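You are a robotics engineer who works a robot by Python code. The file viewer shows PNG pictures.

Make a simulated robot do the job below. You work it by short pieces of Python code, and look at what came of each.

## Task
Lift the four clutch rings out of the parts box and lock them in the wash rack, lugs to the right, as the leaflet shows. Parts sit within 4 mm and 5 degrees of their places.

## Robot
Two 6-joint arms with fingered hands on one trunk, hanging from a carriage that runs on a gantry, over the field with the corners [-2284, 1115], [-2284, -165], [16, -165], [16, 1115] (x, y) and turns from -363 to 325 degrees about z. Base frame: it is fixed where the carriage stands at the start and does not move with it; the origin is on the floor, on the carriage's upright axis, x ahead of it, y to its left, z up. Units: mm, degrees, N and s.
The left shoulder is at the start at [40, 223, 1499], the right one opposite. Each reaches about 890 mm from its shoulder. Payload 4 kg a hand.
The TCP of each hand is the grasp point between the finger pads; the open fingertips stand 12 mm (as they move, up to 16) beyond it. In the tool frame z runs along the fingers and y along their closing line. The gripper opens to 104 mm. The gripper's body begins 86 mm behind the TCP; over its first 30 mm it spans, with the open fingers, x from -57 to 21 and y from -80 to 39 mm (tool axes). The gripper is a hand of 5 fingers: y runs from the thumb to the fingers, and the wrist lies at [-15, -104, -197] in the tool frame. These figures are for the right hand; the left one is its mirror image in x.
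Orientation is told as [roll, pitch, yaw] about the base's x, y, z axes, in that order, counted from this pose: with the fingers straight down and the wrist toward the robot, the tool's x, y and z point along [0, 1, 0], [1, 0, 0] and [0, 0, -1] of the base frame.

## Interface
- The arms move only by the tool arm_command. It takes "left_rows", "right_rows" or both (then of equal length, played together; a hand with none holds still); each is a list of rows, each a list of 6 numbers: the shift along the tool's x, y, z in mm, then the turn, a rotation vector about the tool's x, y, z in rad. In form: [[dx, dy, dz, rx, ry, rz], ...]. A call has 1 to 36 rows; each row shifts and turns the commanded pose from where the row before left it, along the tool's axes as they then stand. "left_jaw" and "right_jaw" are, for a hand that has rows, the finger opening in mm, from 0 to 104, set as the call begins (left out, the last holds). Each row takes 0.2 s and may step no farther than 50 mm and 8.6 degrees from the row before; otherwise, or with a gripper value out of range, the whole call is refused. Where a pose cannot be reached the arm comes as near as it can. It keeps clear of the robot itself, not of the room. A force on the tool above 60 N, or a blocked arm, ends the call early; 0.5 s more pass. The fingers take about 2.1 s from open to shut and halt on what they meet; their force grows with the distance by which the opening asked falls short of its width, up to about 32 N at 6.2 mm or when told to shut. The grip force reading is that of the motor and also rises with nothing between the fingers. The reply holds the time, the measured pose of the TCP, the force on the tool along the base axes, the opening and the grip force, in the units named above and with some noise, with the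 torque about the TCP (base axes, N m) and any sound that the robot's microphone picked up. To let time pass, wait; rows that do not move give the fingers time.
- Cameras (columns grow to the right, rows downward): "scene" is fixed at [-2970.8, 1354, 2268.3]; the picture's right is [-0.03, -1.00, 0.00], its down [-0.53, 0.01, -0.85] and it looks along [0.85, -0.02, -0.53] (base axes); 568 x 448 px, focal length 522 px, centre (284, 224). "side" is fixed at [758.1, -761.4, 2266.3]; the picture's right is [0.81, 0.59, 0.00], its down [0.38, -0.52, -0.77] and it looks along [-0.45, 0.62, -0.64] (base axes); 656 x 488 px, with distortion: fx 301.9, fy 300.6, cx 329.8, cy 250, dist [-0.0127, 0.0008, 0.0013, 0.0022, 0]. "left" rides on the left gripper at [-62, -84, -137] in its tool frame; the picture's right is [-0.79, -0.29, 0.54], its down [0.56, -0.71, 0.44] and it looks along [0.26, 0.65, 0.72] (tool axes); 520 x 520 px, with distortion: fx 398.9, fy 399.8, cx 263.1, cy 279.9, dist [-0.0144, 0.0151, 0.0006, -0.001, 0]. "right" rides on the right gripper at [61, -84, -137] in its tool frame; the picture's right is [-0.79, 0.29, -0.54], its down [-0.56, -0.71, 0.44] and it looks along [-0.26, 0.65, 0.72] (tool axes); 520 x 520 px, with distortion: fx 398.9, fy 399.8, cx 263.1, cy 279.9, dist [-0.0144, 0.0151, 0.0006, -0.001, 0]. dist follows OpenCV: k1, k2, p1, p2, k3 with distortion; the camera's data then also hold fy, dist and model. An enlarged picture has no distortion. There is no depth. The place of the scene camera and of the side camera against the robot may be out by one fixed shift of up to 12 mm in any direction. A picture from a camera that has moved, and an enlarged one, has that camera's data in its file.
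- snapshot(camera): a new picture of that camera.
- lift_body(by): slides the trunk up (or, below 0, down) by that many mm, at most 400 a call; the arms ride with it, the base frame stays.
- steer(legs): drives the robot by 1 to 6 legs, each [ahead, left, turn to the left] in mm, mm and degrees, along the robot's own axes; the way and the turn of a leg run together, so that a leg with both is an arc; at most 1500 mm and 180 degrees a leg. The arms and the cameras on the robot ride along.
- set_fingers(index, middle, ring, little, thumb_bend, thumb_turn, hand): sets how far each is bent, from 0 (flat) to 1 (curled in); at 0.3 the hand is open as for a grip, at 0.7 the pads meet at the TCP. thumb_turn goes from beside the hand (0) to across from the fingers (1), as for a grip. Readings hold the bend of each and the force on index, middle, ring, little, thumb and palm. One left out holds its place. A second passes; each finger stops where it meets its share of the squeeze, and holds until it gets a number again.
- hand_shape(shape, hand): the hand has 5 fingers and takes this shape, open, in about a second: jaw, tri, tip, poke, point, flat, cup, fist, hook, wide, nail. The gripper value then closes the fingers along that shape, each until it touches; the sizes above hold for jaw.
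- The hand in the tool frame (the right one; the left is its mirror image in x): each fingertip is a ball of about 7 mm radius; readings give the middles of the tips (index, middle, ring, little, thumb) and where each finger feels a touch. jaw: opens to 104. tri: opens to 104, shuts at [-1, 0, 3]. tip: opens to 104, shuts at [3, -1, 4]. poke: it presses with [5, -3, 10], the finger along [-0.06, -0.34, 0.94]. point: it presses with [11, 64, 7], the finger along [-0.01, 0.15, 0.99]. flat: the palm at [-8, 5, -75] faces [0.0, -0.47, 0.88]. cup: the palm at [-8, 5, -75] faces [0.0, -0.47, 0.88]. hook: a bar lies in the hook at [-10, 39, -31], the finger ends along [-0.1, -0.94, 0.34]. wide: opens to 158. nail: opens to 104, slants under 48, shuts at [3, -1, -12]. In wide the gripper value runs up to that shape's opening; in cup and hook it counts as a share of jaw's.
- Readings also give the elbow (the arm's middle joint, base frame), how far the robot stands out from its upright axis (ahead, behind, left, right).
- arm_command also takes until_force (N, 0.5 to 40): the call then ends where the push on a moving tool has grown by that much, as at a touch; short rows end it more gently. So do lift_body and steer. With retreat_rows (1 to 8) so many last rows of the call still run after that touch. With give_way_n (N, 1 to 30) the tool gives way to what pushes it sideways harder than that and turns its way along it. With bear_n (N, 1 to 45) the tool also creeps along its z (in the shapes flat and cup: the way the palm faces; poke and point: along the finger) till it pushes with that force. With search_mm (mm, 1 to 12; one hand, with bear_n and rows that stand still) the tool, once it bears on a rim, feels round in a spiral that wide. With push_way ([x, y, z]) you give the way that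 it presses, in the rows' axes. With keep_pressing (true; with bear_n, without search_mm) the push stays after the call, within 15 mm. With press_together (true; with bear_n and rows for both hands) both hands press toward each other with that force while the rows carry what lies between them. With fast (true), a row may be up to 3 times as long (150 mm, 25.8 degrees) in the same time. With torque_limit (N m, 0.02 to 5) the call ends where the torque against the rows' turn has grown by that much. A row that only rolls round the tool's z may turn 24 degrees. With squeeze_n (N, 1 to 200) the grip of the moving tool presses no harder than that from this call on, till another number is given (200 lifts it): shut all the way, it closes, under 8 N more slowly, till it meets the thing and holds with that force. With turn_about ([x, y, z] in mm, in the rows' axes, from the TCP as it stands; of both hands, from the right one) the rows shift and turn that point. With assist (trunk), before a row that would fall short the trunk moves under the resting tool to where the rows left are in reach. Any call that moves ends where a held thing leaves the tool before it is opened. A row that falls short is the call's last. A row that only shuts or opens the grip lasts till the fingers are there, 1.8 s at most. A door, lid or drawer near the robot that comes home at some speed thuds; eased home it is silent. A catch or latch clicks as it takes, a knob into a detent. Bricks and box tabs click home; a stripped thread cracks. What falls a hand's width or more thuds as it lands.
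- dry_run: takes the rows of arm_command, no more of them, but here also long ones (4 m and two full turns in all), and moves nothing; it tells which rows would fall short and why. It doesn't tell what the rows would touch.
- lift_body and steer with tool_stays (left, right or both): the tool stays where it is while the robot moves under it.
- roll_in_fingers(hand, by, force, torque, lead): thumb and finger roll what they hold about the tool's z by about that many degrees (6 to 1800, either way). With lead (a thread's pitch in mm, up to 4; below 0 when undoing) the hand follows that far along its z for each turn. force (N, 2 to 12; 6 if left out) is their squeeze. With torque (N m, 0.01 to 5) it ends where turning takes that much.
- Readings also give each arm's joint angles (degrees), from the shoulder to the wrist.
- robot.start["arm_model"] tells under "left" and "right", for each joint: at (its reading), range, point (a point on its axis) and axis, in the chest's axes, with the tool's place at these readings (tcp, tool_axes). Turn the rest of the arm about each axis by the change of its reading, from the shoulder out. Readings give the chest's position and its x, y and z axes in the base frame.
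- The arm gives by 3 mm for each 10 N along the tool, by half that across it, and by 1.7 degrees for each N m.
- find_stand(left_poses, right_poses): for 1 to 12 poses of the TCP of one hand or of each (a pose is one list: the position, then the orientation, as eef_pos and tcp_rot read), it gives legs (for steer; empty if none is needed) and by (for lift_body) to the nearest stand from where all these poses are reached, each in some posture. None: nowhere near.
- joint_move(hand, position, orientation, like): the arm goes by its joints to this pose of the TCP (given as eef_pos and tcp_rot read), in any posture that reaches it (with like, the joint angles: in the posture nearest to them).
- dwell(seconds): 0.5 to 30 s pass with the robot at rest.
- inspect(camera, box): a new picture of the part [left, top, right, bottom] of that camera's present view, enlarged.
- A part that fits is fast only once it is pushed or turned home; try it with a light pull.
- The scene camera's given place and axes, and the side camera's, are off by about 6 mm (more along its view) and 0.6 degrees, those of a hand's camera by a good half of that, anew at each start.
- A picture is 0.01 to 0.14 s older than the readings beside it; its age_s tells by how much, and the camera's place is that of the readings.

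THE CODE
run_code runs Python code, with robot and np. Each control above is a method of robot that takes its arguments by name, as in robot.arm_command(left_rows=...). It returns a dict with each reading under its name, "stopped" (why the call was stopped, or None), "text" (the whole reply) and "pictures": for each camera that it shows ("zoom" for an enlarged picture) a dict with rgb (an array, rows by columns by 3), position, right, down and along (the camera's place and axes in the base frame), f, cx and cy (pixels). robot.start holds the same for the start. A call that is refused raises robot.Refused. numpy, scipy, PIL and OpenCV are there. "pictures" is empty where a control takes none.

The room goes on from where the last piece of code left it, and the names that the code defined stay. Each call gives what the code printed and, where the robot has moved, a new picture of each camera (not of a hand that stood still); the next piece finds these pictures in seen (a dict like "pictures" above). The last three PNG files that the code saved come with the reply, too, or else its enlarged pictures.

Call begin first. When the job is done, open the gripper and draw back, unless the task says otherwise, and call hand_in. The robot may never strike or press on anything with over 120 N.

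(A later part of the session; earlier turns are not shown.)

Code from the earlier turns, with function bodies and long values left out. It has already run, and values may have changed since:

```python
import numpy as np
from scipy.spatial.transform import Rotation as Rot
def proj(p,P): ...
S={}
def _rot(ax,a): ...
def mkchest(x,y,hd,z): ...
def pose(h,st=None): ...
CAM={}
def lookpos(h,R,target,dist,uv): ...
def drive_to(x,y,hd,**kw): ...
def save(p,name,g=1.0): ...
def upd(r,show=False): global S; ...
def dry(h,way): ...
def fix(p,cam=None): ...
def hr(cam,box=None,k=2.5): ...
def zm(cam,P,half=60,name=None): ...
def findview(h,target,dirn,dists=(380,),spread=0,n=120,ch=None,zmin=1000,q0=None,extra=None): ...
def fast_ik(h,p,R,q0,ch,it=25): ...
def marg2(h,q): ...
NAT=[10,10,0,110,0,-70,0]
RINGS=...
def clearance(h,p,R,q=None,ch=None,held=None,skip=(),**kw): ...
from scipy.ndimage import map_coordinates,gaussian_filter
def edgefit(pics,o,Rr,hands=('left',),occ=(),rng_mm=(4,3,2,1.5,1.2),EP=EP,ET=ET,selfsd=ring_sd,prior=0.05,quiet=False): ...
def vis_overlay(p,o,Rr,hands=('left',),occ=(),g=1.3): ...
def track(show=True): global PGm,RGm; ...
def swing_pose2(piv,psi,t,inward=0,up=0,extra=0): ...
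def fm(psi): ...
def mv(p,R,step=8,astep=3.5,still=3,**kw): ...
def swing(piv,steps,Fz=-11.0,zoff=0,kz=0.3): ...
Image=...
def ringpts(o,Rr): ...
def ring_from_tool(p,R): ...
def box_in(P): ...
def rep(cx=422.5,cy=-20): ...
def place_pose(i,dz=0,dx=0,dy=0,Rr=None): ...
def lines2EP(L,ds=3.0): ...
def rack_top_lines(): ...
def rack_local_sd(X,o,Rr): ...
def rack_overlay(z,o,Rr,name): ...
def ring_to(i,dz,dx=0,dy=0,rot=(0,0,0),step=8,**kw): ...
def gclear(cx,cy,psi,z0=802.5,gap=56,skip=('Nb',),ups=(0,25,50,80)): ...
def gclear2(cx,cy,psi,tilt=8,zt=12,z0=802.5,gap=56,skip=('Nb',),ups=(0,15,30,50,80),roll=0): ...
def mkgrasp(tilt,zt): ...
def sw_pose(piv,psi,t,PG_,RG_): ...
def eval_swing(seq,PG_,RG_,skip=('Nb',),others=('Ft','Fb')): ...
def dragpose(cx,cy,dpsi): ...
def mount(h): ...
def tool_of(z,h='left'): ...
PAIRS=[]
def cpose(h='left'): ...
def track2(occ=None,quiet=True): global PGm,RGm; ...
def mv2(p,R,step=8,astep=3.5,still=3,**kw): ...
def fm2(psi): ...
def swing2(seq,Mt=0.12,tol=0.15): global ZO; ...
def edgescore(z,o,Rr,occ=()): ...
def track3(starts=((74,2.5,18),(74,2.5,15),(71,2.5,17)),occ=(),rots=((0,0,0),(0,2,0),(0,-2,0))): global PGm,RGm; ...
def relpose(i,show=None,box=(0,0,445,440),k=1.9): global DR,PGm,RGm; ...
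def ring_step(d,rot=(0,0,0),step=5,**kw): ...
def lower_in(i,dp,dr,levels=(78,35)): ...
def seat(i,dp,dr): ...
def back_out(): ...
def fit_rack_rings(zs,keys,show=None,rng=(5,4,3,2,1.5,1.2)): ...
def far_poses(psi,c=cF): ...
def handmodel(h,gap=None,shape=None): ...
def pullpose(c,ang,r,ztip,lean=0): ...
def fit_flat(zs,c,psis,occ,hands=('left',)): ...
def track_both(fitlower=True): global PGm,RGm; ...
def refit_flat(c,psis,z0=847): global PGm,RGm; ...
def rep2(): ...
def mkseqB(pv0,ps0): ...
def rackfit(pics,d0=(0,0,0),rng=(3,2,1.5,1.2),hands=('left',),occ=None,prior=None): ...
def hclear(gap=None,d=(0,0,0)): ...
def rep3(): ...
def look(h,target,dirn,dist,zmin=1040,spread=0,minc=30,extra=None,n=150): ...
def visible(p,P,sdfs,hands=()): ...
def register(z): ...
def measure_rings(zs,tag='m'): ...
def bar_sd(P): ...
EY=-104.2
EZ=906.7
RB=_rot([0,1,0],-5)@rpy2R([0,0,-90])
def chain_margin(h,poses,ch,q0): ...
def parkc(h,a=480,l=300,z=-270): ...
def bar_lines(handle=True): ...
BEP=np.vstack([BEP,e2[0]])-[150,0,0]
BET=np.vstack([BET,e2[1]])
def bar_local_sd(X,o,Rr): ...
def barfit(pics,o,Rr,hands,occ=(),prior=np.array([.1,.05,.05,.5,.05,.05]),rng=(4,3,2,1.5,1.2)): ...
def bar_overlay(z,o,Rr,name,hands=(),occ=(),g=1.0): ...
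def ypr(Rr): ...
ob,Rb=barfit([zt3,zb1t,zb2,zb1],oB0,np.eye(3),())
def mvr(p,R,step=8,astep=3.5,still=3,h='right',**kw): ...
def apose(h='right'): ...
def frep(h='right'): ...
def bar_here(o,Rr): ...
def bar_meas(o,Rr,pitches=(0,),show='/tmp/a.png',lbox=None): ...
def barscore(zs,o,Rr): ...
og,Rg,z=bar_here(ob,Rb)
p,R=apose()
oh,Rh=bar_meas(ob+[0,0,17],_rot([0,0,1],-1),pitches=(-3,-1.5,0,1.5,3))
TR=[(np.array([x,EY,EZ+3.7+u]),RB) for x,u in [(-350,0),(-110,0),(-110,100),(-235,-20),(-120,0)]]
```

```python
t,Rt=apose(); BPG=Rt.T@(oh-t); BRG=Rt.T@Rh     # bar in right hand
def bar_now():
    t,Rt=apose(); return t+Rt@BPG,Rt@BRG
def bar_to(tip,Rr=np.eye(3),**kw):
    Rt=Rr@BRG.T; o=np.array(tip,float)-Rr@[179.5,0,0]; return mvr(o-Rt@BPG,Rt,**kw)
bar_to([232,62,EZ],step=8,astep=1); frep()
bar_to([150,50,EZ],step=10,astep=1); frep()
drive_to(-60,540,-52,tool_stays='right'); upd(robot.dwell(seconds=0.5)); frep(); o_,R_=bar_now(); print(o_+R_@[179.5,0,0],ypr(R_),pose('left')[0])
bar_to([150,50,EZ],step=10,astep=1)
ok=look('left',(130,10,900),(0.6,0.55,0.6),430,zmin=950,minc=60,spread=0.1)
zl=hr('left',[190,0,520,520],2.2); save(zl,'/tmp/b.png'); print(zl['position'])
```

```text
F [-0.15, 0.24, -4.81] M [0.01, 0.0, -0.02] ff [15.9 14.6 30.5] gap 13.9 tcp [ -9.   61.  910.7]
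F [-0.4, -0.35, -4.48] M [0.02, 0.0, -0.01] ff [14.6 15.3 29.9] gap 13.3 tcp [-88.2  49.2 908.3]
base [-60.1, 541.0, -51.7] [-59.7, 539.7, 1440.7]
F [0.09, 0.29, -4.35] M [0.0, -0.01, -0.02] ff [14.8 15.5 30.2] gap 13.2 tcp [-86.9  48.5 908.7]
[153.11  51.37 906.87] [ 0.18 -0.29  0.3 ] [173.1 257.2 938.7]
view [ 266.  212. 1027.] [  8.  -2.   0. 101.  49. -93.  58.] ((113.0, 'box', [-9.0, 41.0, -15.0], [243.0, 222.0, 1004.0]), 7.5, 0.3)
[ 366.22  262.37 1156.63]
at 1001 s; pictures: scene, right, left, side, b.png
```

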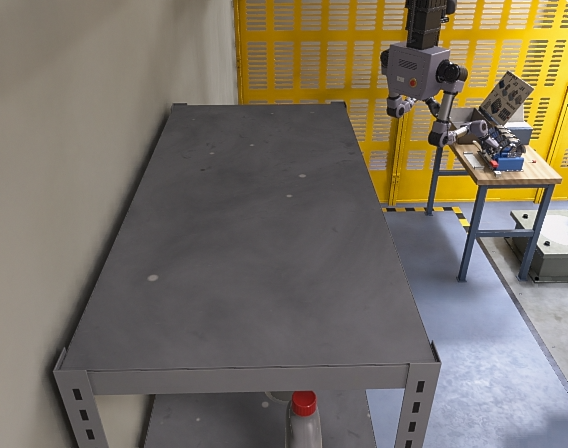

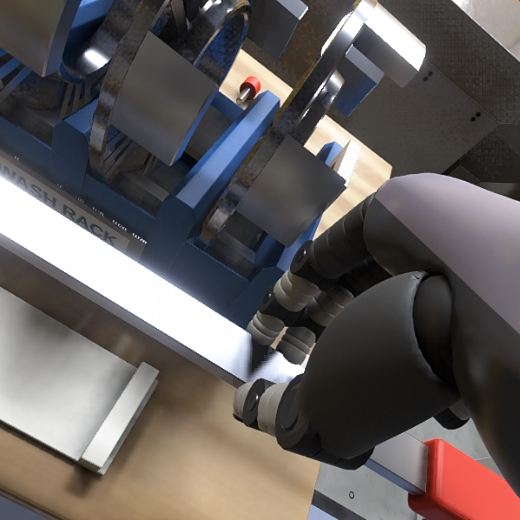

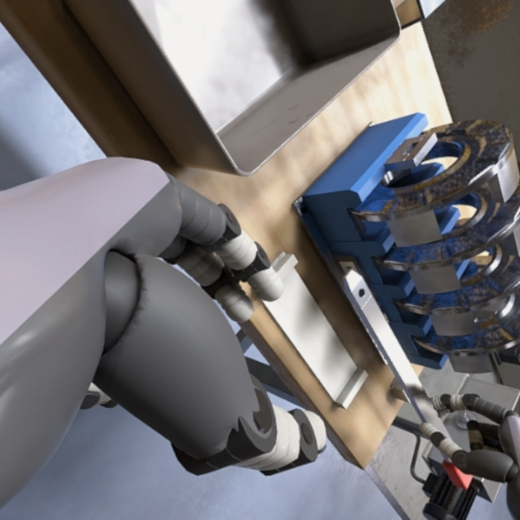

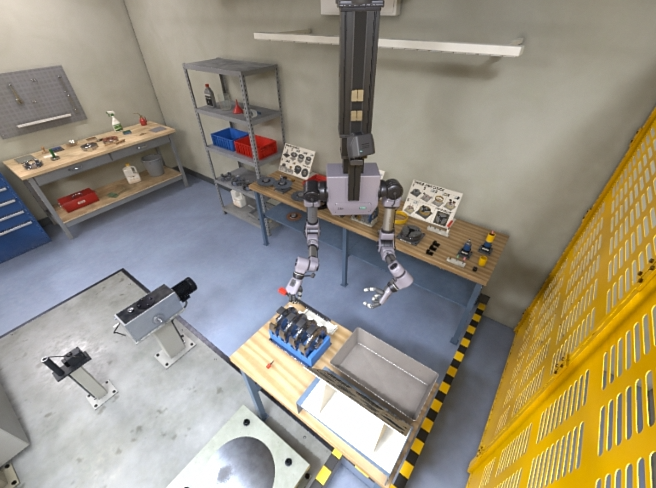

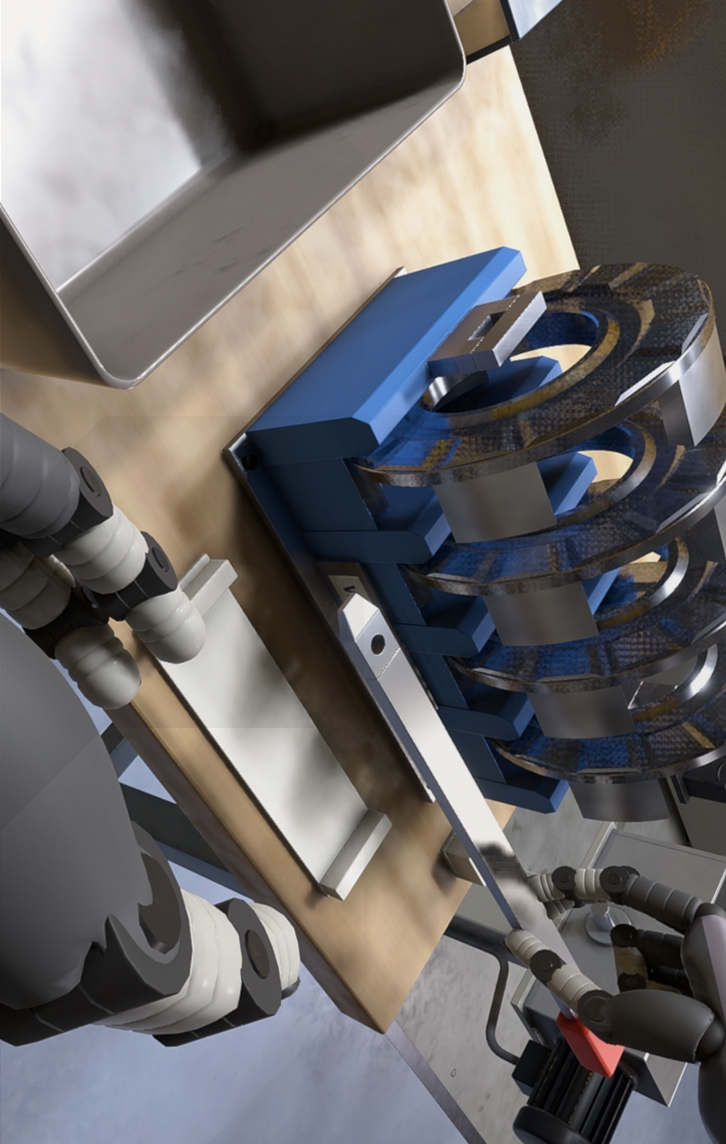

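```python
import time, inspect
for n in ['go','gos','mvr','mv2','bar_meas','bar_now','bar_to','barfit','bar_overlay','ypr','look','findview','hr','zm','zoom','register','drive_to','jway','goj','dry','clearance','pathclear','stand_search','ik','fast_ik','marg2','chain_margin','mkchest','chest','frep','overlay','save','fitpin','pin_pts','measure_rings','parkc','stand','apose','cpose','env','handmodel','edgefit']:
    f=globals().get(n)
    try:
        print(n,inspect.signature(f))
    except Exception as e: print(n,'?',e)
print(S.keys())
print(pose('right'),pose('left'))
print(BPG,BRG)
```

```text
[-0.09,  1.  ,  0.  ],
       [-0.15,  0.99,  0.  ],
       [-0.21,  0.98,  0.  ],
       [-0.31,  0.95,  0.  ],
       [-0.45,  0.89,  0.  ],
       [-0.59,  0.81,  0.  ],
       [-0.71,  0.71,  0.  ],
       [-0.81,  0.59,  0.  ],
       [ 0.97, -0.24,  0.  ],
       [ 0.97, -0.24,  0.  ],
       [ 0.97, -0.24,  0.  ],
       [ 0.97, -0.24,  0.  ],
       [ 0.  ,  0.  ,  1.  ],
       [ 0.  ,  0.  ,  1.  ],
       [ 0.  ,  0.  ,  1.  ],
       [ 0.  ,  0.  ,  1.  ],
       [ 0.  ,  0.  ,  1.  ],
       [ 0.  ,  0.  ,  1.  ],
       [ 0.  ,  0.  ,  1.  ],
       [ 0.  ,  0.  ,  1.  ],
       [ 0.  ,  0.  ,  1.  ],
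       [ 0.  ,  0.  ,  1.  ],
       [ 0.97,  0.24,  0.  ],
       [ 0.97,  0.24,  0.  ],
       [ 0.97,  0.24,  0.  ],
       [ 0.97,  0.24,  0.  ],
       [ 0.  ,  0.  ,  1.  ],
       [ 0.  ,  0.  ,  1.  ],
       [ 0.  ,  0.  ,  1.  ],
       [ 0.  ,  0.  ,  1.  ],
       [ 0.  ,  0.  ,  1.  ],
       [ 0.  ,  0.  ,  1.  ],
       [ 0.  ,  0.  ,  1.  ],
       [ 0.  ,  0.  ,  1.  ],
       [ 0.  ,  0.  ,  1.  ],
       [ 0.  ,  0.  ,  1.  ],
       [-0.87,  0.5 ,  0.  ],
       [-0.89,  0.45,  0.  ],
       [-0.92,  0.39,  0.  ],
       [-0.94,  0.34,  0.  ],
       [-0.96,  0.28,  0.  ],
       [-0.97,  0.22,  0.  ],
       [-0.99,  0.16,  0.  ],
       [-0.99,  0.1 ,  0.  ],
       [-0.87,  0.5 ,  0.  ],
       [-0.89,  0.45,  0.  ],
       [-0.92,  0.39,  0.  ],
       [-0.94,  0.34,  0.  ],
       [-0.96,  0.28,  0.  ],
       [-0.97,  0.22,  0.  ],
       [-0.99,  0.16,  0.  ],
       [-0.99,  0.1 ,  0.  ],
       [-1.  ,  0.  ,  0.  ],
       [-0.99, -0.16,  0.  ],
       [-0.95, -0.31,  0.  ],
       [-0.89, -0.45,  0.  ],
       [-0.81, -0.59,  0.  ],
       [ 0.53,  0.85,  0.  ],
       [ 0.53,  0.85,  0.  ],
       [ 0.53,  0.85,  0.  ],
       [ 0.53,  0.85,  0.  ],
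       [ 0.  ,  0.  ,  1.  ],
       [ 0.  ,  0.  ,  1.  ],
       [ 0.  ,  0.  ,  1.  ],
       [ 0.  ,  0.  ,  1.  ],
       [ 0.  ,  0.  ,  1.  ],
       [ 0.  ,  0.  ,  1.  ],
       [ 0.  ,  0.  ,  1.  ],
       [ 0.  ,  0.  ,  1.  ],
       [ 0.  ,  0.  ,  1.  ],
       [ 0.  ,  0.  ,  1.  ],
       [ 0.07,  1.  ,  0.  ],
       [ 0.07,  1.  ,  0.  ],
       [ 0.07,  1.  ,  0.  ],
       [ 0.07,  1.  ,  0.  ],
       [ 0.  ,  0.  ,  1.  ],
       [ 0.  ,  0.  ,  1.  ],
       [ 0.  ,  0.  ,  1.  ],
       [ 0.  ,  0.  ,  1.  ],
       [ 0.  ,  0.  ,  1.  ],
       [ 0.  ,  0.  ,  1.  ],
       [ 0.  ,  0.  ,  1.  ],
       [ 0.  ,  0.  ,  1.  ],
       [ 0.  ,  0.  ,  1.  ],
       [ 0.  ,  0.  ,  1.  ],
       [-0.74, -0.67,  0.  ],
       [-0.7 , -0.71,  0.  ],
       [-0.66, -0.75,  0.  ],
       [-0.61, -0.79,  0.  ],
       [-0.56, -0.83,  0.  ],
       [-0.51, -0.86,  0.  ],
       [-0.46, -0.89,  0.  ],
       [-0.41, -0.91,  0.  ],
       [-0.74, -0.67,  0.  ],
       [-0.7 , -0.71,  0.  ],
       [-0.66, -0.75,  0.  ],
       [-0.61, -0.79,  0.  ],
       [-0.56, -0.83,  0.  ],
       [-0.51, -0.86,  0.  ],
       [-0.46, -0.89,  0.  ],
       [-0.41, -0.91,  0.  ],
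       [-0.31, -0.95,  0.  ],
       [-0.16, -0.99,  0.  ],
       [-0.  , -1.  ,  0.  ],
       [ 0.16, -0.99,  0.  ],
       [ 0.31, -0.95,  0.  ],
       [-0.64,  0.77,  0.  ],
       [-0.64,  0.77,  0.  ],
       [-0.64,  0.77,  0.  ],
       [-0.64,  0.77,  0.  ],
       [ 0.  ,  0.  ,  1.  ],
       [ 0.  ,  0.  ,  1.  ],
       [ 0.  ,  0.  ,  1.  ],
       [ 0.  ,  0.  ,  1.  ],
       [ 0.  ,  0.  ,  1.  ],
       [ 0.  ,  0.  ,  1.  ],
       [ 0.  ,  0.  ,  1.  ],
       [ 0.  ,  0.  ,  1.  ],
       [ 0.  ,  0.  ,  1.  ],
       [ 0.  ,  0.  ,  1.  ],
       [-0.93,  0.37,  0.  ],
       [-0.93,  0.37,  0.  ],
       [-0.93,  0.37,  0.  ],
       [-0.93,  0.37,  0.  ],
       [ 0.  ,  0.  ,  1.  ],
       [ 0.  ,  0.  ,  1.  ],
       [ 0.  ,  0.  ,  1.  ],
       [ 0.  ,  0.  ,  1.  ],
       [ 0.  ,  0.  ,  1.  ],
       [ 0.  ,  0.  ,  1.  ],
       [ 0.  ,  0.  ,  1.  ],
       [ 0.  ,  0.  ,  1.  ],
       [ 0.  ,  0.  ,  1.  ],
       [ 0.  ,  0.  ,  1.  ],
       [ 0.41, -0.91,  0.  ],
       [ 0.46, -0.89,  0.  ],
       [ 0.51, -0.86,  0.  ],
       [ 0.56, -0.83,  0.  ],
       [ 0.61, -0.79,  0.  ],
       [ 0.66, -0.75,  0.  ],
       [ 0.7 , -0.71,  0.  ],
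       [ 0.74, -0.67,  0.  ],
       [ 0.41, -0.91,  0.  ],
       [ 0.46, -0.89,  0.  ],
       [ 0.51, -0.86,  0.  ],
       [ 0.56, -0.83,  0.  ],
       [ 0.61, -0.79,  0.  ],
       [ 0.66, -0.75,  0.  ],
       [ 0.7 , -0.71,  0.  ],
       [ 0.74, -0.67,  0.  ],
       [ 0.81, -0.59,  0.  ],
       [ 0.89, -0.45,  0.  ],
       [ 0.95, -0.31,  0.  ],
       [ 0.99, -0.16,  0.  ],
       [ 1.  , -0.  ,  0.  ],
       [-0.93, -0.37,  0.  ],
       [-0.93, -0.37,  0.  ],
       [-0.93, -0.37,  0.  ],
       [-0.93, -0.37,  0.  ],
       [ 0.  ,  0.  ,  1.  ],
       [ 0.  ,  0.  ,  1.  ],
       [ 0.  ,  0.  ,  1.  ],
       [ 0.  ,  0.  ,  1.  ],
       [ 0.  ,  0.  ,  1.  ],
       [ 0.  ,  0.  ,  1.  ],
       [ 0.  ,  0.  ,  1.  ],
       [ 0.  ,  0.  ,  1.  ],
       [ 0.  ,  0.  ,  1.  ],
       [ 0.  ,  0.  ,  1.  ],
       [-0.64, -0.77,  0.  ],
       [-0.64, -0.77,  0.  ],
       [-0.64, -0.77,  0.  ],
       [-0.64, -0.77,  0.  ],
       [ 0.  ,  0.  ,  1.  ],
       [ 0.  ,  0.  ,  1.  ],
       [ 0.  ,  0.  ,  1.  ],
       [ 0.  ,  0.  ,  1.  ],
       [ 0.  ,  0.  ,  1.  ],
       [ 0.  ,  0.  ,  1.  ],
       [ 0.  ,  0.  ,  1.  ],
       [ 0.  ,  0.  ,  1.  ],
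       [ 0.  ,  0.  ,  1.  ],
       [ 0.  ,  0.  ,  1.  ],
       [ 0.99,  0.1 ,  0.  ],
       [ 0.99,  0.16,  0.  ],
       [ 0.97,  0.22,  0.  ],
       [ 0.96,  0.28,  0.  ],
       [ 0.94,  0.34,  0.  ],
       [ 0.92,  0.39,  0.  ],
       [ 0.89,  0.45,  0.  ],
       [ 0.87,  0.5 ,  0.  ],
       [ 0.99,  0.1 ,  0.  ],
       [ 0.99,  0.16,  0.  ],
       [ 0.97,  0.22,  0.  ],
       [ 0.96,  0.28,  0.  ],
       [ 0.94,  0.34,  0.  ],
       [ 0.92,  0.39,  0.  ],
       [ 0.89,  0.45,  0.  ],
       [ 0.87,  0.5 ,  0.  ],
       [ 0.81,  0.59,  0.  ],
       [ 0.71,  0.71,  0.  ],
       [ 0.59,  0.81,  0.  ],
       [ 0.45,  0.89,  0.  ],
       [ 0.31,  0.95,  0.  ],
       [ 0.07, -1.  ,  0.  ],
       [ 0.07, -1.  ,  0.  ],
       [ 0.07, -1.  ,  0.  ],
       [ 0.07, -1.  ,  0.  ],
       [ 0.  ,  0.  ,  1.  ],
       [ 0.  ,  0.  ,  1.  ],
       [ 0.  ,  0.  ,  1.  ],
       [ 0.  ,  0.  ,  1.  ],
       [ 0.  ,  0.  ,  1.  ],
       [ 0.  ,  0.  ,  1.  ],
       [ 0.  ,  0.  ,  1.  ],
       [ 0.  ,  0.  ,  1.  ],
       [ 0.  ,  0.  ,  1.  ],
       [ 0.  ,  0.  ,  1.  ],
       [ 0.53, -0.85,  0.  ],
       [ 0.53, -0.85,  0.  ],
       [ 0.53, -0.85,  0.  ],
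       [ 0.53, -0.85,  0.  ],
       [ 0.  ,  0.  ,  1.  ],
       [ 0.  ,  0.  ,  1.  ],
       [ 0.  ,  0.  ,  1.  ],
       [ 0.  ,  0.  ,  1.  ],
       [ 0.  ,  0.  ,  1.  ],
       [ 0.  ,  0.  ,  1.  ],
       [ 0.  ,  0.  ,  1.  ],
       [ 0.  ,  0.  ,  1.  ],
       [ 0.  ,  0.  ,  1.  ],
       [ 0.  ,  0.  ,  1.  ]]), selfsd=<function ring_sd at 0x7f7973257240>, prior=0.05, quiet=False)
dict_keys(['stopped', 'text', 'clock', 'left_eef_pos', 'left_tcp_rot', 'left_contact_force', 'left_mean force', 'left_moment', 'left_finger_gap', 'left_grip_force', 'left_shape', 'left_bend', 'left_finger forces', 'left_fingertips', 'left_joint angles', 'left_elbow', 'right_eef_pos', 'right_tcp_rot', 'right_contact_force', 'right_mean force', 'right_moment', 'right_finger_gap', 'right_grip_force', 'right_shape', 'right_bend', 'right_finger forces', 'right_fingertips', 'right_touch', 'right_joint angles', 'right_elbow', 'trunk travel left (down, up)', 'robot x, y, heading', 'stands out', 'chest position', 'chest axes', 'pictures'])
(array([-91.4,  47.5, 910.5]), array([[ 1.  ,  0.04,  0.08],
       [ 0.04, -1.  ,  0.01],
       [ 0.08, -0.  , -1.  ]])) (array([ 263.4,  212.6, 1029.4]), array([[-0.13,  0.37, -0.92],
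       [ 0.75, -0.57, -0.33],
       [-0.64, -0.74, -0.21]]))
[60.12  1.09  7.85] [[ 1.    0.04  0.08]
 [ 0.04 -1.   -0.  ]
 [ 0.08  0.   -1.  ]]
at 1001 s; pictures: none, as the robot has not moved
```

```python
def sig(f):
    s=inspect.signature(f); out=[]
    for k,p in s.parameters.items():
        d=p.default
        if d is inspect._empty: out.append(str(p))
        else:
            r=repr(d); out.append(k+'='+(r if len(r)<30 else '..'))
    return '('+', '.join(out)+')'
for n in ['go','gos','mvr','mv2','bar_meas','bar_now','bar_to','barfit','bar_overlay','ypr','look','findview','hr','zm','zoom','register','drive_to','jway','goj','dry','clearance','pathclear','stand_search','ik','fast_ik','marg2','chain_margin','mkchest','chest','frep','overlay','save','fitpin','pin_pts','measure_rings','parkc','stand','apose','cpose','env','handmodel','edgefit','_rf0','tri','onz','onplane','proj','fix','tips','mkrows']:
    f=globals().get(n)
    try: print(n,sig(f))
    except Exception as e: print(n,'?',e)
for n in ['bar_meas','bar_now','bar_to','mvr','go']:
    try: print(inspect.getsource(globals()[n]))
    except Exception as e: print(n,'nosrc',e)
```

```text
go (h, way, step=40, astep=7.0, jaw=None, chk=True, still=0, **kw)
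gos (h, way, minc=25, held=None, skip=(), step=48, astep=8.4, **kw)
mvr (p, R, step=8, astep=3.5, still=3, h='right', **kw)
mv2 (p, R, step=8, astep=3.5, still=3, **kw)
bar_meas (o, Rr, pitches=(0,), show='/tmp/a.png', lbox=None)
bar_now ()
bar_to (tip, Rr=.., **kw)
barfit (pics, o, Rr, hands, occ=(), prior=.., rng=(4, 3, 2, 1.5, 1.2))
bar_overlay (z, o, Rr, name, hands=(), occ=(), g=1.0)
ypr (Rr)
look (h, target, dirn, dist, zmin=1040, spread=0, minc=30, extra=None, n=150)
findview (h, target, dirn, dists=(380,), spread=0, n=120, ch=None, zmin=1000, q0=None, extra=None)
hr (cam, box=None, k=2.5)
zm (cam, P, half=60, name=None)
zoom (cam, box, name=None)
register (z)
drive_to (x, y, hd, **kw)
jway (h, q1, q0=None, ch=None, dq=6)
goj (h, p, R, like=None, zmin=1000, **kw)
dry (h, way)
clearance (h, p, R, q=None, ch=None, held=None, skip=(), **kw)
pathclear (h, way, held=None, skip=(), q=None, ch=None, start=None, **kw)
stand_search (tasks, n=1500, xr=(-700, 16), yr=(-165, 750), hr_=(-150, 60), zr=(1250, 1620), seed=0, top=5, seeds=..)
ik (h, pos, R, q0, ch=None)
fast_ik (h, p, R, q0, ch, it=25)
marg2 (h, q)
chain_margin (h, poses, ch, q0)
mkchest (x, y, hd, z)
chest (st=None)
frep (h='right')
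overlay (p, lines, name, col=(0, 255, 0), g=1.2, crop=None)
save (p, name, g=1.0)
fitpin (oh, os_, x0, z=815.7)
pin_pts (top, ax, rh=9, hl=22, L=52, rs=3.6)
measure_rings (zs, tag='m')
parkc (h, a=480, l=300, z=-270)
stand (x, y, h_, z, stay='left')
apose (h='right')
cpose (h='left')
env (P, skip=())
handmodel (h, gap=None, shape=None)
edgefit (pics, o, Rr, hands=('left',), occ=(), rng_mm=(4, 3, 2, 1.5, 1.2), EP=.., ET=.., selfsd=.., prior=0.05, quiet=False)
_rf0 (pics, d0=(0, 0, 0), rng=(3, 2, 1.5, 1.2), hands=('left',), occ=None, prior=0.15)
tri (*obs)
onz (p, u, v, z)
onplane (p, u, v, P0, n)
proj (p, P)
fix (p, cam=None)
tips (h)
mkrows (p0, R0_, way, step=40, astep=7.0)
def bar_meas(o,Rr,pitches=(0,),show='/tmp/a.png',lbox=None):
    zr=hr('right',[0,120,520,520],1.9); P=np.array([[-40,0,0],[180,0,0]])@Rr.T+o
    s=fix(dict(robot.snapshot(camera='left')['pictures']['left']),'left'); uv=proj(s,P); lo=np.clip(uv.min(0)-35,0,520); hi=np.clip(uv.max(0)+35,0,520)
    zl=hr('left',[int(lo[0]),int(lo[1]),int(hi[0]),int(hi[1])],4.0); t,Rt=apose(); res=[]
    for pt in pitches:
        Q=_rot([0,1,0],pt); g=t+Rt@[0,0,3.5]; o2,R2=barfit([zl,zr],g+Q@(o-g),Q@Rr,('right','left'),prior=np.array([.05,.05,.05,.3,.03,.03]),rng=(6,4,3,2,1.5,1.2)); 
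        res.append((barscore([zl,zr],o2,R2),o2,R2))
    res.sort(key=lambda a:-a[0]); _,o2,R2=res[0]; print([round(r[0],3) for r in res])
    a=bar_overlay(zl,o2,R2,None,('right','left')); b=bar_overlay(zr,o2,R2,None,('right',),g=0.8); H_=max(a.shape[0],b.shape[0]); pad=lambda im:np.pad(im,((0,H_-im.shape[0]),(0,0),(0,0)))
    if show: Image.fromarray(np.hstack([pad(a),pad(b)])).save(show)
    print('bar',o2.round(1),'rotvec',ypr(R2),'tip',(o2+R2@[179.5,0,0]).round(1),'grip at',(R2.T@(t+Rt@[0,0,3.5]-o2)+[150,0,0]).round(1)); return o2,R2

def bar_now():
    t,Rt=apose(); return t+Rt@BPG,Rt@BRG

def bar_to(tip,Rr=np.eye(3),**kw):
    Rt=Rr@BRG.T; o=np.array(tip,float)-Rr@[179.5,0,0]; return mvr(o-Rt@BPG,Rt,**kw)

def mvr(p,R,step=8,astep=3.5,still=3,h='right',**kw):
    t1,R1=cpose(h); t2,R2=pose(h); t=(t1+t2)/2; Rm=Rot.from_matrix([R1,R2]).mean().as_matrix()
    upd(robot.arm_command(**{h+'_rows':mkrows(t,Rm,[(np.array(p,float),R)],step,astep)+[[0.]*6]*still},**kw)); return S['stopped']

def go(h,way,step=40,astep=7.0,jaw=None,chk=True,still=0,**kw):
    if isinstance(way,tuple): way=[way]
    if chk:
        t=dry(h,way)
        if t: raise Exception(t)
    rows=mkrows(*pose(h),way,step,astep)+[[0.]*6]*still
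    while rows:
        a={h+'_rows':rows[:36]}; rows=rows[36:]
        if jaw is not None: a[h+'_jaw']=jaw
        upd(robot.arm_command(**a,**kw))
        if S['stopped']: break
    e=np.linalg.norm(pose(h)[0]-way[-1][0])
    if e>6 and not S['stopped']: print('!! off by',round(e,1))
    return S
at 1001 s; pictures: none, as the robot has not moved
```

```python
o0,R0b=bar_now(); print('pred',o0.round(1),ypr(R0b),(o0+R0b@[179.5,0,0]).round(1))
o2,R2=bar_meas(o0,R0b,pitches=(-1.5,0,1.5))
frep('right')
```

```text
pred [-30.4  49.8 907.5] [ 0.15 -0.06 -0.05] [149.1  49.6 907.7]
edgefit n 244 inlier 0.84
edgefit n 247 inlier 0.83
edgefit n 289 inlier 0.9
[0.217, 0.192, 0.191]
bar [-27.   50.5 905.9] rotvec [ 1.52  1.48 -0.38] tip [152.4  49.4 901.3] grip at [86.4 -2.7 -0.6]
F [-0.01, -0.09, -4.78] M [-0.01, -0.01, -0.03] ff [14.4 16.1 30.7] gap 13.4 tcp [-91.   48.2 910.4]
at 1001 s; pictures: a.png
```

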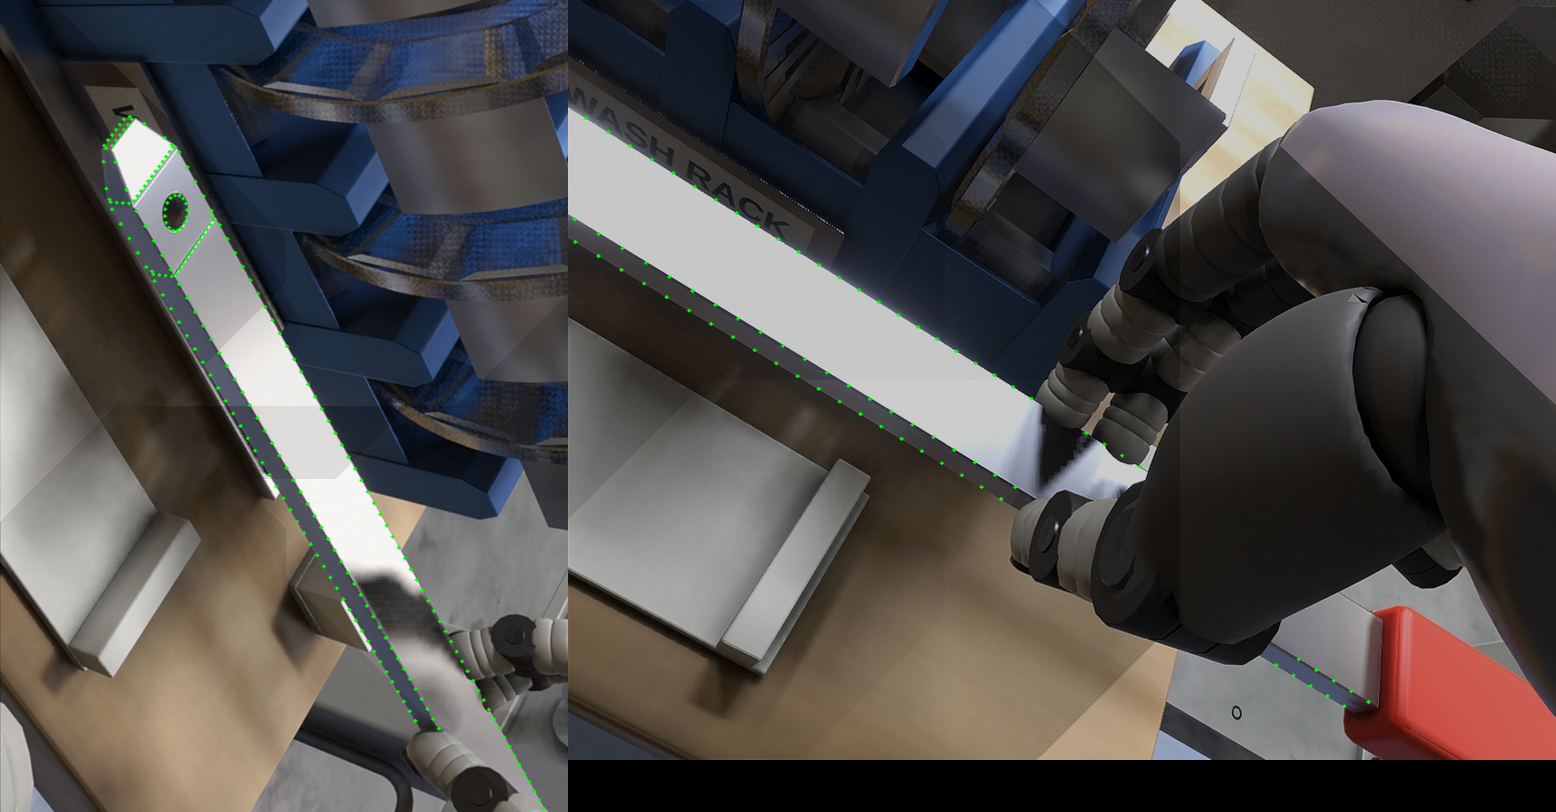

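```python
upd(robot.dwell(seconds=6))
o3,R3=bar_meas(o2,R2,pitches=(-1,0,1))
frep('right')
```

```text
edgefit n 287 inlier 0.95
edgefit n 287 inlier 0.95
edgefit n 287 inlier 0.95
[0.224, 0.224, 0.224]
bar [-26.5  50.4 906.2] rotvec [ 1.51  1.07 -0.38] tip [152.9  49.3 902.8] grip at [85.9 -2.6 -0.4]
F [-0.03, -0.03, -4.62] M [-0.03, -0.02, 0.0] ff [14.5 16.1 30.6] gap 13.3 tcp [-90.9  48.2 910.4]
at 1007 s; pictures: scene, side, a.png
```

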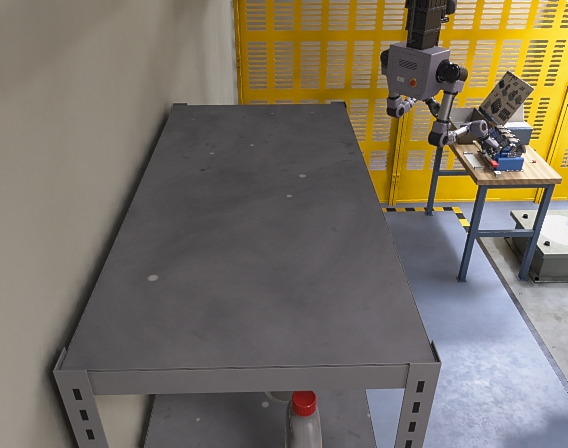

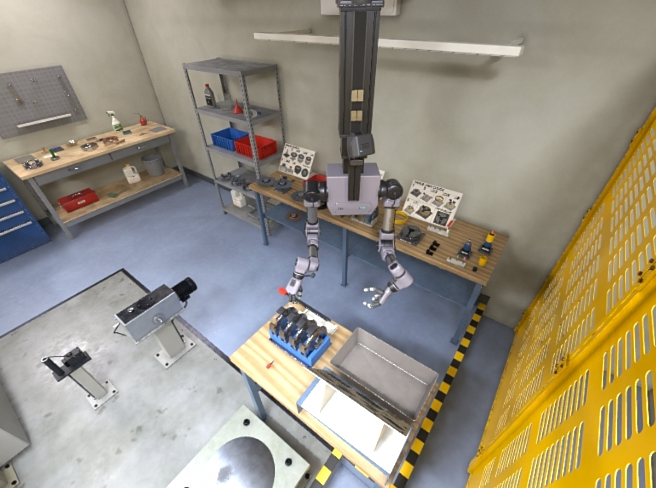

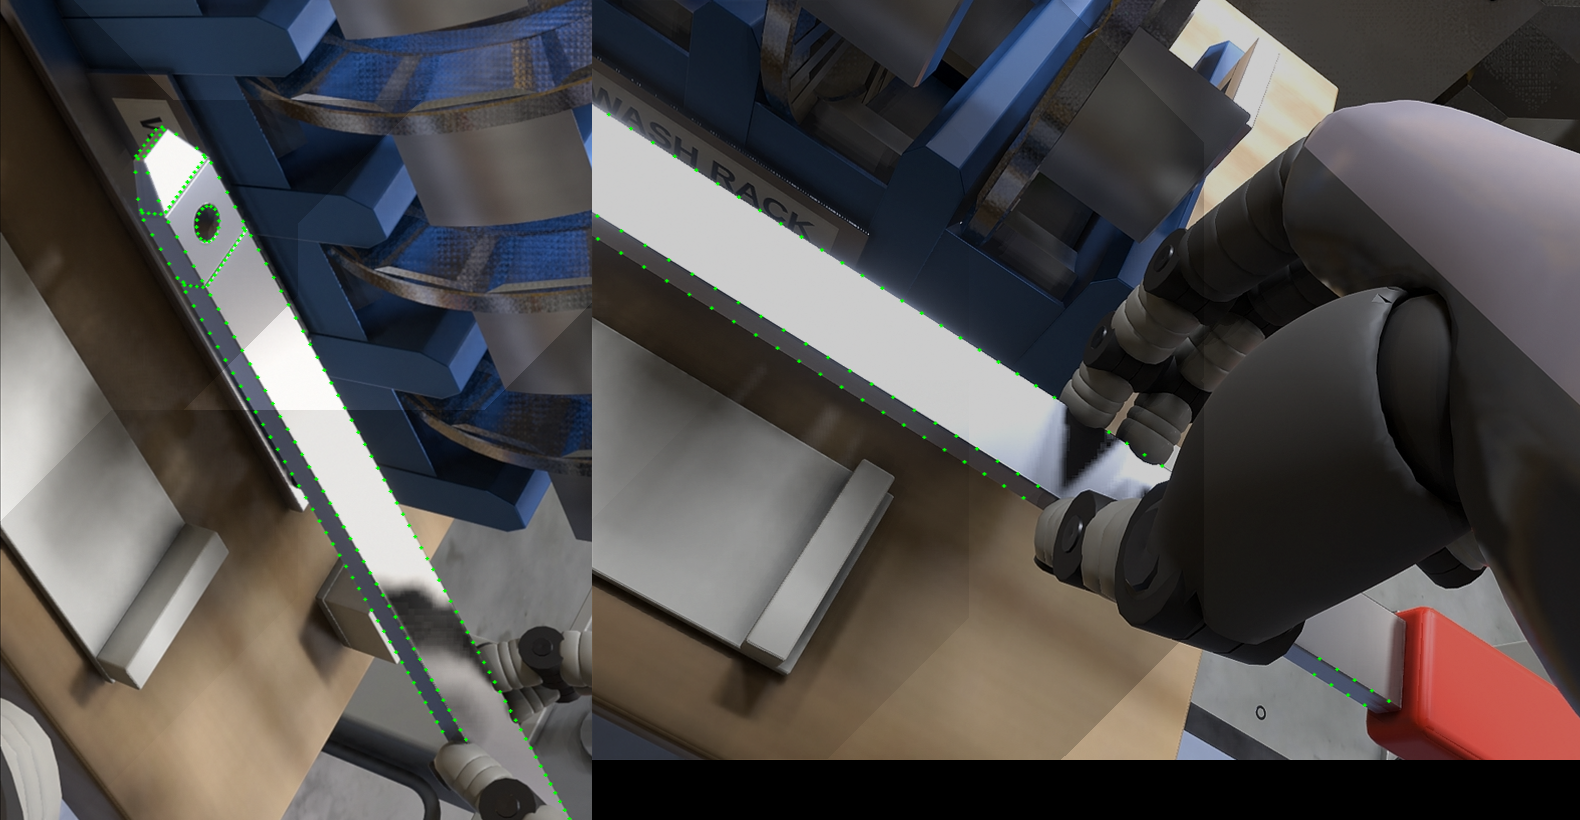

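```python
t,Rt=apose(); om=(o2+2*o3)/3; Rm_=Rot.from_matrix([R2,R3,R3]).mean().as_matrix()
BPG=Rt.T@(om-t); BRG=Rt.T@Rm_; print(BPG.round(1),ypr(Rm_))
Rt_=BRG.T
for tip in [(20,50,907),(-115,50,907),(-115,EY,907),(-90,EY,907),(130,EY,907)]:
    p=np.array(tip)-[179.5,0,0]-Rt_@BPG; print(p.round(1),repr(dry('right',[(p,Rt_)]))[:200])
print(bar_to([20,50,906.7],step=7))
o,Rr=bar_now(); o4,R4=bar_meas(o,Rr,pitches=(-1,0,1)); print('pred tip',(o+Rr@[179.5,0,0]).round(1))
```

```text
[63.7  0.5  9.6] [ 1.51  1.21 -0.38]
[-223.8   47.5  910. ] None
[-358.8   47.5  910. ] 'right hand would fall short: row 3 (row 3: joint 1 at its end (1 is at the shoulder); short by 5.0 mm and 0.0 degrees; the last pose is in reach with the trunk moved by 50.0 mm; with assist the robot
[-358.8 -106.7  910. ] None
[-333.8 -106.7  910. ] None
[-113.8 -106.7  910. ] None
None
edgefit n 286 inlier 0.92
edgefit n 247 inlier 0.85
edgefit n 237 inlier 0.89
[0.158, 0.151, 0.145]
bar [-168.    46.4  902.5] rotvec [-1.23 -1.53  1.57] tip [ 11.4  51.4 907.2] grip at [93.9  1.7  4.7]
pred tip [ 19.2  50.  905.8]
at 1012 s; pictures: scene, right, side, a.png
```

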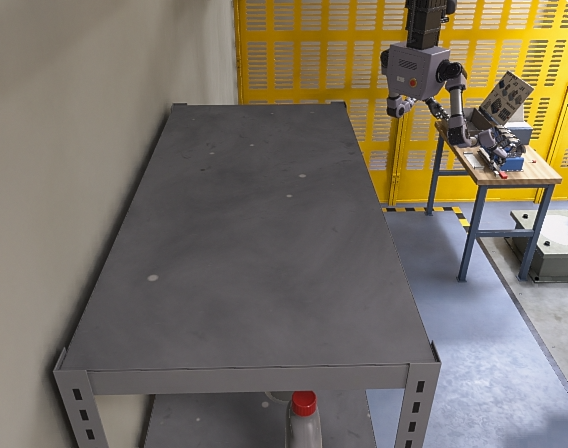

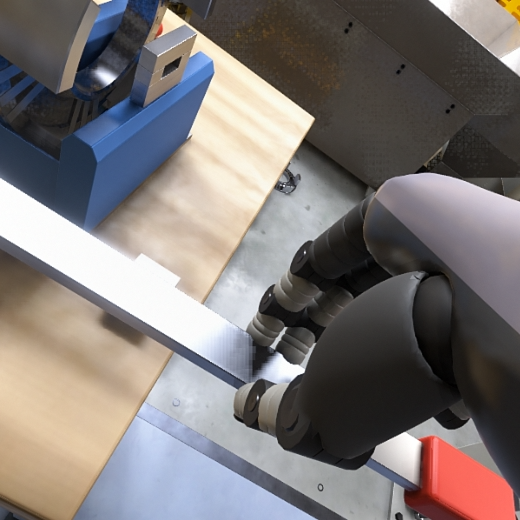

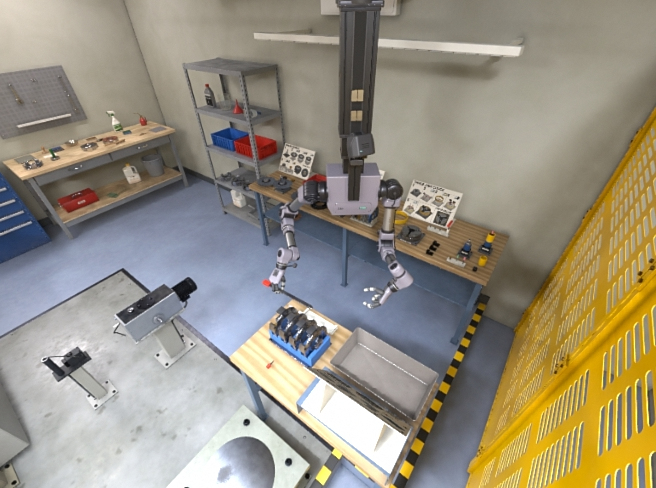

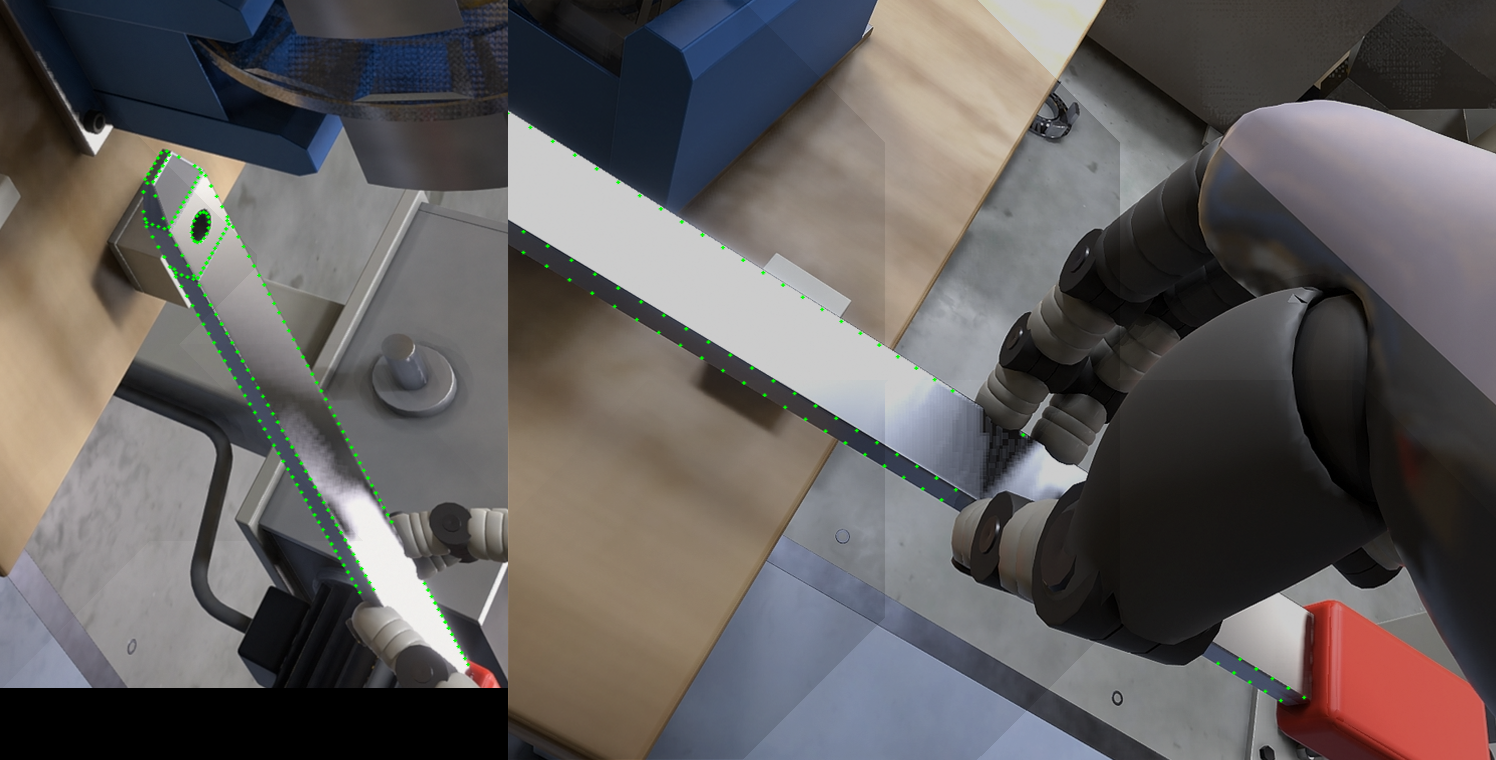

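```python
for dirn in [(0,1,0.2),(0.25,1,0.2),(0.5,1,0.2),(0.25,1,0.05),(0.1,1,0.4)]:
    out=findview('left',np.array([-100,-104,907.]),dirn,dists=(300,380,460),zmin=860,spread=0.03,n=100)
    print(dirn,len(out))
    for s_,p,R,q in out[:3]:
        cp=p+R@CAM['left']['position'] if 'position' in CAM['left'] else None
        print('  ',round(s_),p.round(),q.round(),round(marg2('left',q)),clearance('left',p,R,q),cp.round() if cp is not None else CAM['left'].keys())
```

```text
(0, 1, 0.2) 0
(0.25, 1, 0.2) 0
(0.5, 1, 0.2) 0
(0.25, 1, 0.05) 0
(0.1, 1, 0.4) 0
at 1012 s; pictures: none, as the robot has not moved
```

```python
print(CAM['left'])
for k,(o,Rr) in RINGS.items(): print(k,o.round(1))
for dirn in [(1,0,0.12),(1,0,0.17),(1,0.08,0.14)]:
    out=findview('left',np.array([-85,-104,907.]),dirn,dists=(480,540,600),zmin=930,spread=0.0,n=150)
    print(dirn,len(out))
    for s_,p,R,q in out[:6]:
        print('  ',round(s_),p.round(),q.round(),round(marg2('left',q)),clearance('left',p,R,q))
```

```text
{'p': array([ -63.06,  -84.29, -136.47]), 'right': array([-0.79, -0.29,  0.54]), 'down': array([ 0.56, -0.7 ,  0.44]), 'along': array([0.26, 0.65, 0.72])}
R0 [ 178.2 -103.8  907.2]
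R1 [ 109.2 -103.8  907.2]
R2 [  40.2 -103.8  907.2]
R3 [ -28.8 -103.8  907.2]
(1, 0, 0.12) 0
(1, 0, 0.17) 0
(1, 0.08, 0.14) 0
at 1012 s; pictures: none, as the robot has not moved
```

```python
def viewcands(h,target,dirs,dists,n=300,minc=28,seed=0,zmin=850,uvr=((300,450),(80,400))):
    rng=np.random.default_rng(seed); c=CAM[h]; out=[]
    for i in range(n):
        uv=(rng.uniform(*uvr[0]),rng.uniform(*uvr[1]))
        if h=='right': uv=(526-uv[0],uv[1])
        d=c['along']+(uv[0]-263.1)/399*c['right']+(uv[1]-279.9)/399*c['down']; d/=np.linalg.norm(d)
        dd=np.array(dirs[rng.integers(len(dirs))],float); dd/=np.linalg.norm(dd)
        Ra=Rot.align_vectors([-dd],[d])[0].as_matrix(); R=Rot.from_rotvec(dd*rng.uniform(-np.pi,np.pi)).as_matrix()@Ra
        p=lookpos(h,R,np.array(target,float),rng.uniform(*dists),uv)
        if p[2]>zmin and clearance(h,p,R)[0]>minc: out.append((p,R))
    return out
VA=viewcands('left',(-100,-104,907),[(0,1,.15),(.2,1,.15),(.1,1,.3),(.35,1,.2)],(330,520),n=120)
VB=viewcands('left',(-85,-104,907),[(1,0,.13),(1,0,.16)],(430,640),n=400)
print(len(VA),len(VB))
Rt_=BRG.T; rp=lambda tx:(np.array([tx,EY,EZ])-[179.5,0,0]-Rt_@BPG,Rt_)
qr=np.array(S['right_joint angles']); rng=np.random.default_rng(0); t0=time.time(); st=[]
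for i in range(1500):
    s_=rng.uniform([-500,150,-130,1300],[16,700,-30,1600]); ch=mkchest(*s_)
    m,qs=chain_margin('right',[rp(-110),rp(-60)],ch,qr)
    if m>8: 
        m2,_=chain_margin('right',[rp(30),rp(130)],ch,qs[-1]); st.append((s_,m,m2))
print(len(st),sum(a[2]>5 for a in st),time.time()-t0)
```

```text
117 95
331 135 24.88988184928894
at 1012 s; pictures: none, as the robot has not moved
```

```python
ql=np.array(S['left_joint angles']); t0=time.time(); RES={'A':[],'B':[]}
for s_,m,m2 in st:
    if time.time()-t0>100: break
    ch=mkchest(*s_); sh=ch[0]+ch[1]@[40,223,0]
    for nm,V in (('A',VA),('B',VB)):
        best=(-99,None,None)
        for j in rng.choice(len(V),14,replace=False):
            p,R=V[j]; w=p+R@[15,-104,-197]; wl=ch[1].T@(w-ch[0])
            if wl[1]<120 or not 250<np.linalg.norm(w-sh)<720: continue
            q,e=fast_ik('left',p,R,np.array(NAT,float),ch)
            if e<1:
                mm=marg2('left',q)
                if mm>best[0]: best=(mm,j,q)
        if best[0]>3: RES[nm].append((min(best[0],m),m2,s_,best))
print(time.time()-t0)
for nm in 'AB':
    print(nm,len(RES[nm]))
    for a in sorted(RES[nm],key=lambda a:-min(a[0],a[1]+5))[:8]+sorted(RES[nm],key=lambda a:-a[0])[:4]:
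        V=VA if nm=='A' else VB
        print(round(a[0]),round(a[1]),a[2].round(),V[a[3][1]][0].round(),a[3][2].round())
```

```text
13.62206506729126
A 169
14 9 [-411.  473.  -34. 1515.] [  9. 229. 967.] [  16.    2.    0.   59.   91.  -76. -115.]
14 9 [-289.  422.  -37. 1491.] [  5. 219. 933.] [ -4.   2.   0.  69. 109. -67. -70.]
14 9 [-292.  428.  -38. 1497.] [  5. 219. 933.] [ -3.   2.   0.  66. 110. -67. -72.]
13 9 [-455.  514.  -35. 1359.] [  2. 232. 921.] [ 20.   1.   0.  74.  83. -74. -58.]
12 8 [-104.  350.  -51. 1484.] [ 41. 232. 910.] [-40.   0.   0.  90. 118. -42. -31.]
16 7 [-350.  418.  -33. 1433.] [  9. 229. 967.] [ -4.   4.   0.  99.  88. -76. -95.]
16 6 [-381.  541.  -45. 1436.] [  2. 232. 921.] [  8.   4.   0.  75.  89. -63. -68.]
11 14 [-170.  350.  -33. 1584.] [  2. 232. 921.] [ -12.   -1.    0.   63.   94.  -73. -103.]
22 -1 [-346.  489.  -48. 1336.] [  9. 229. 967.] [-10.  12.   0. 121.  84. -60. -74.]
21 1 [-348.  381.  -34. 1438.] [  9. 229. 967.] [ -8.  10.   0. 101.  94. -74. -97.]
21 -7 [-233.  367.  -51. 1439.] [ 28. 184. 951.] [-21.  14.   0. 108.  98. -65. -78.]
20 -5 [-282.  454.  -54. 1402.] [ 28. 184. 951.] [ -8.  12.   0. 105.  93. -65. -67.]
B 23
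21 -6 [  11.  221.  -79. 1490.] [ 228. -194.  994.] [  13.   15.    0.   68.  103.  -94. -140.]
15 -7 [  10.  194.  -89. 1575.] [ 268.  -50. 1003.] [  -6.   27.    0.   60.  101. -100.   90.]
7 -10 [ -39.  348.  -77. 1400.] [ 323. -170. 1020.] [  38.   23.    0.   52.   96. -105. -165.]
19 -20 [   3.  209.  -85. 1418.] [ 228. -194.  994.] [   0.   29.    0.   91.  118.  -82. -130.]
13 -20 [  12.  159.  -93. 1400.] [ 297. -112. 1056.] [-40.  44.   0.  90. -31.  83. -78.]
7 -20 [ -31.  313.  -87. 1470.] [366. -58. 984.] [  21.   36.    0.   37.   96. -108.   75.]
8 -20 [ -47.  427.  -92. 1377.] [ 268.  -50. 1003.] [  19.   38.    0.   63.  112. -107.  119.]
16 -20 [ -17.  368.  -92. 1454.] [ 228. -194.  994.] [  33.   25.    0.   37.  109.  -95. -148.]
21 -6 [  11.  221.  -79. 1490.] [ 228. -194.  994.] [  13.   15.    0.   68.  103.  -94. -140.]
21 -20 [ -24.  380.  -85. 1303.] [ 329. -170. 1034.] [  30.   37.    0.   74.  116.  -94. -151.]
19 -20 [   3.  209.  -85. 1418.] [ 228. -194.  994.] [   0.   29.    0.   91.  118.  -82. -130.]
19 -20 [ -47.  280.  -86. 1458.] [ 228. -194.  994.] [  19.   26.    0.   59.  113.  -95. -141.]
at 1012 s; pictures: none, as the robot has not moved
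```

```python
zr0=hr('right',[0,120,520,520],1.9)
for tip in [(-60,48,906.7),(-108,20,906.7),(-108,EY,906.7)]:
    print(bar_to(tip,step=6), pose('right')[0])
    if S['stopped']: break
frep('right')
za=zm('side',np.array([-110,EY,EZ]),half=20,name='/tmp/a.png'); zb=zm('scene',np.array([-100,EY,EZ]),half=14,name='/tmp/b.png')
zr1=hr('right',[0,120,520,520],1.9)
Image.fromarray(np.hstack([zr0['rgb'],zr1['rgb']])).save('/tmp/c.png')
```

```text
None [-302.8   46.9  911.4]
None [-352.2   17.9  911.3]
None [-353.  -108.1  910.7]
F [0.35, -0.23, -4.97] M [0.01, -0.04, 0.0] ff [15.4 15.3 30.8] gap 12.5 tcp [-353.1 -107.8  910.5]
at 1024 s; pictures: scene, right, side, a.png, b.png, c.png
```

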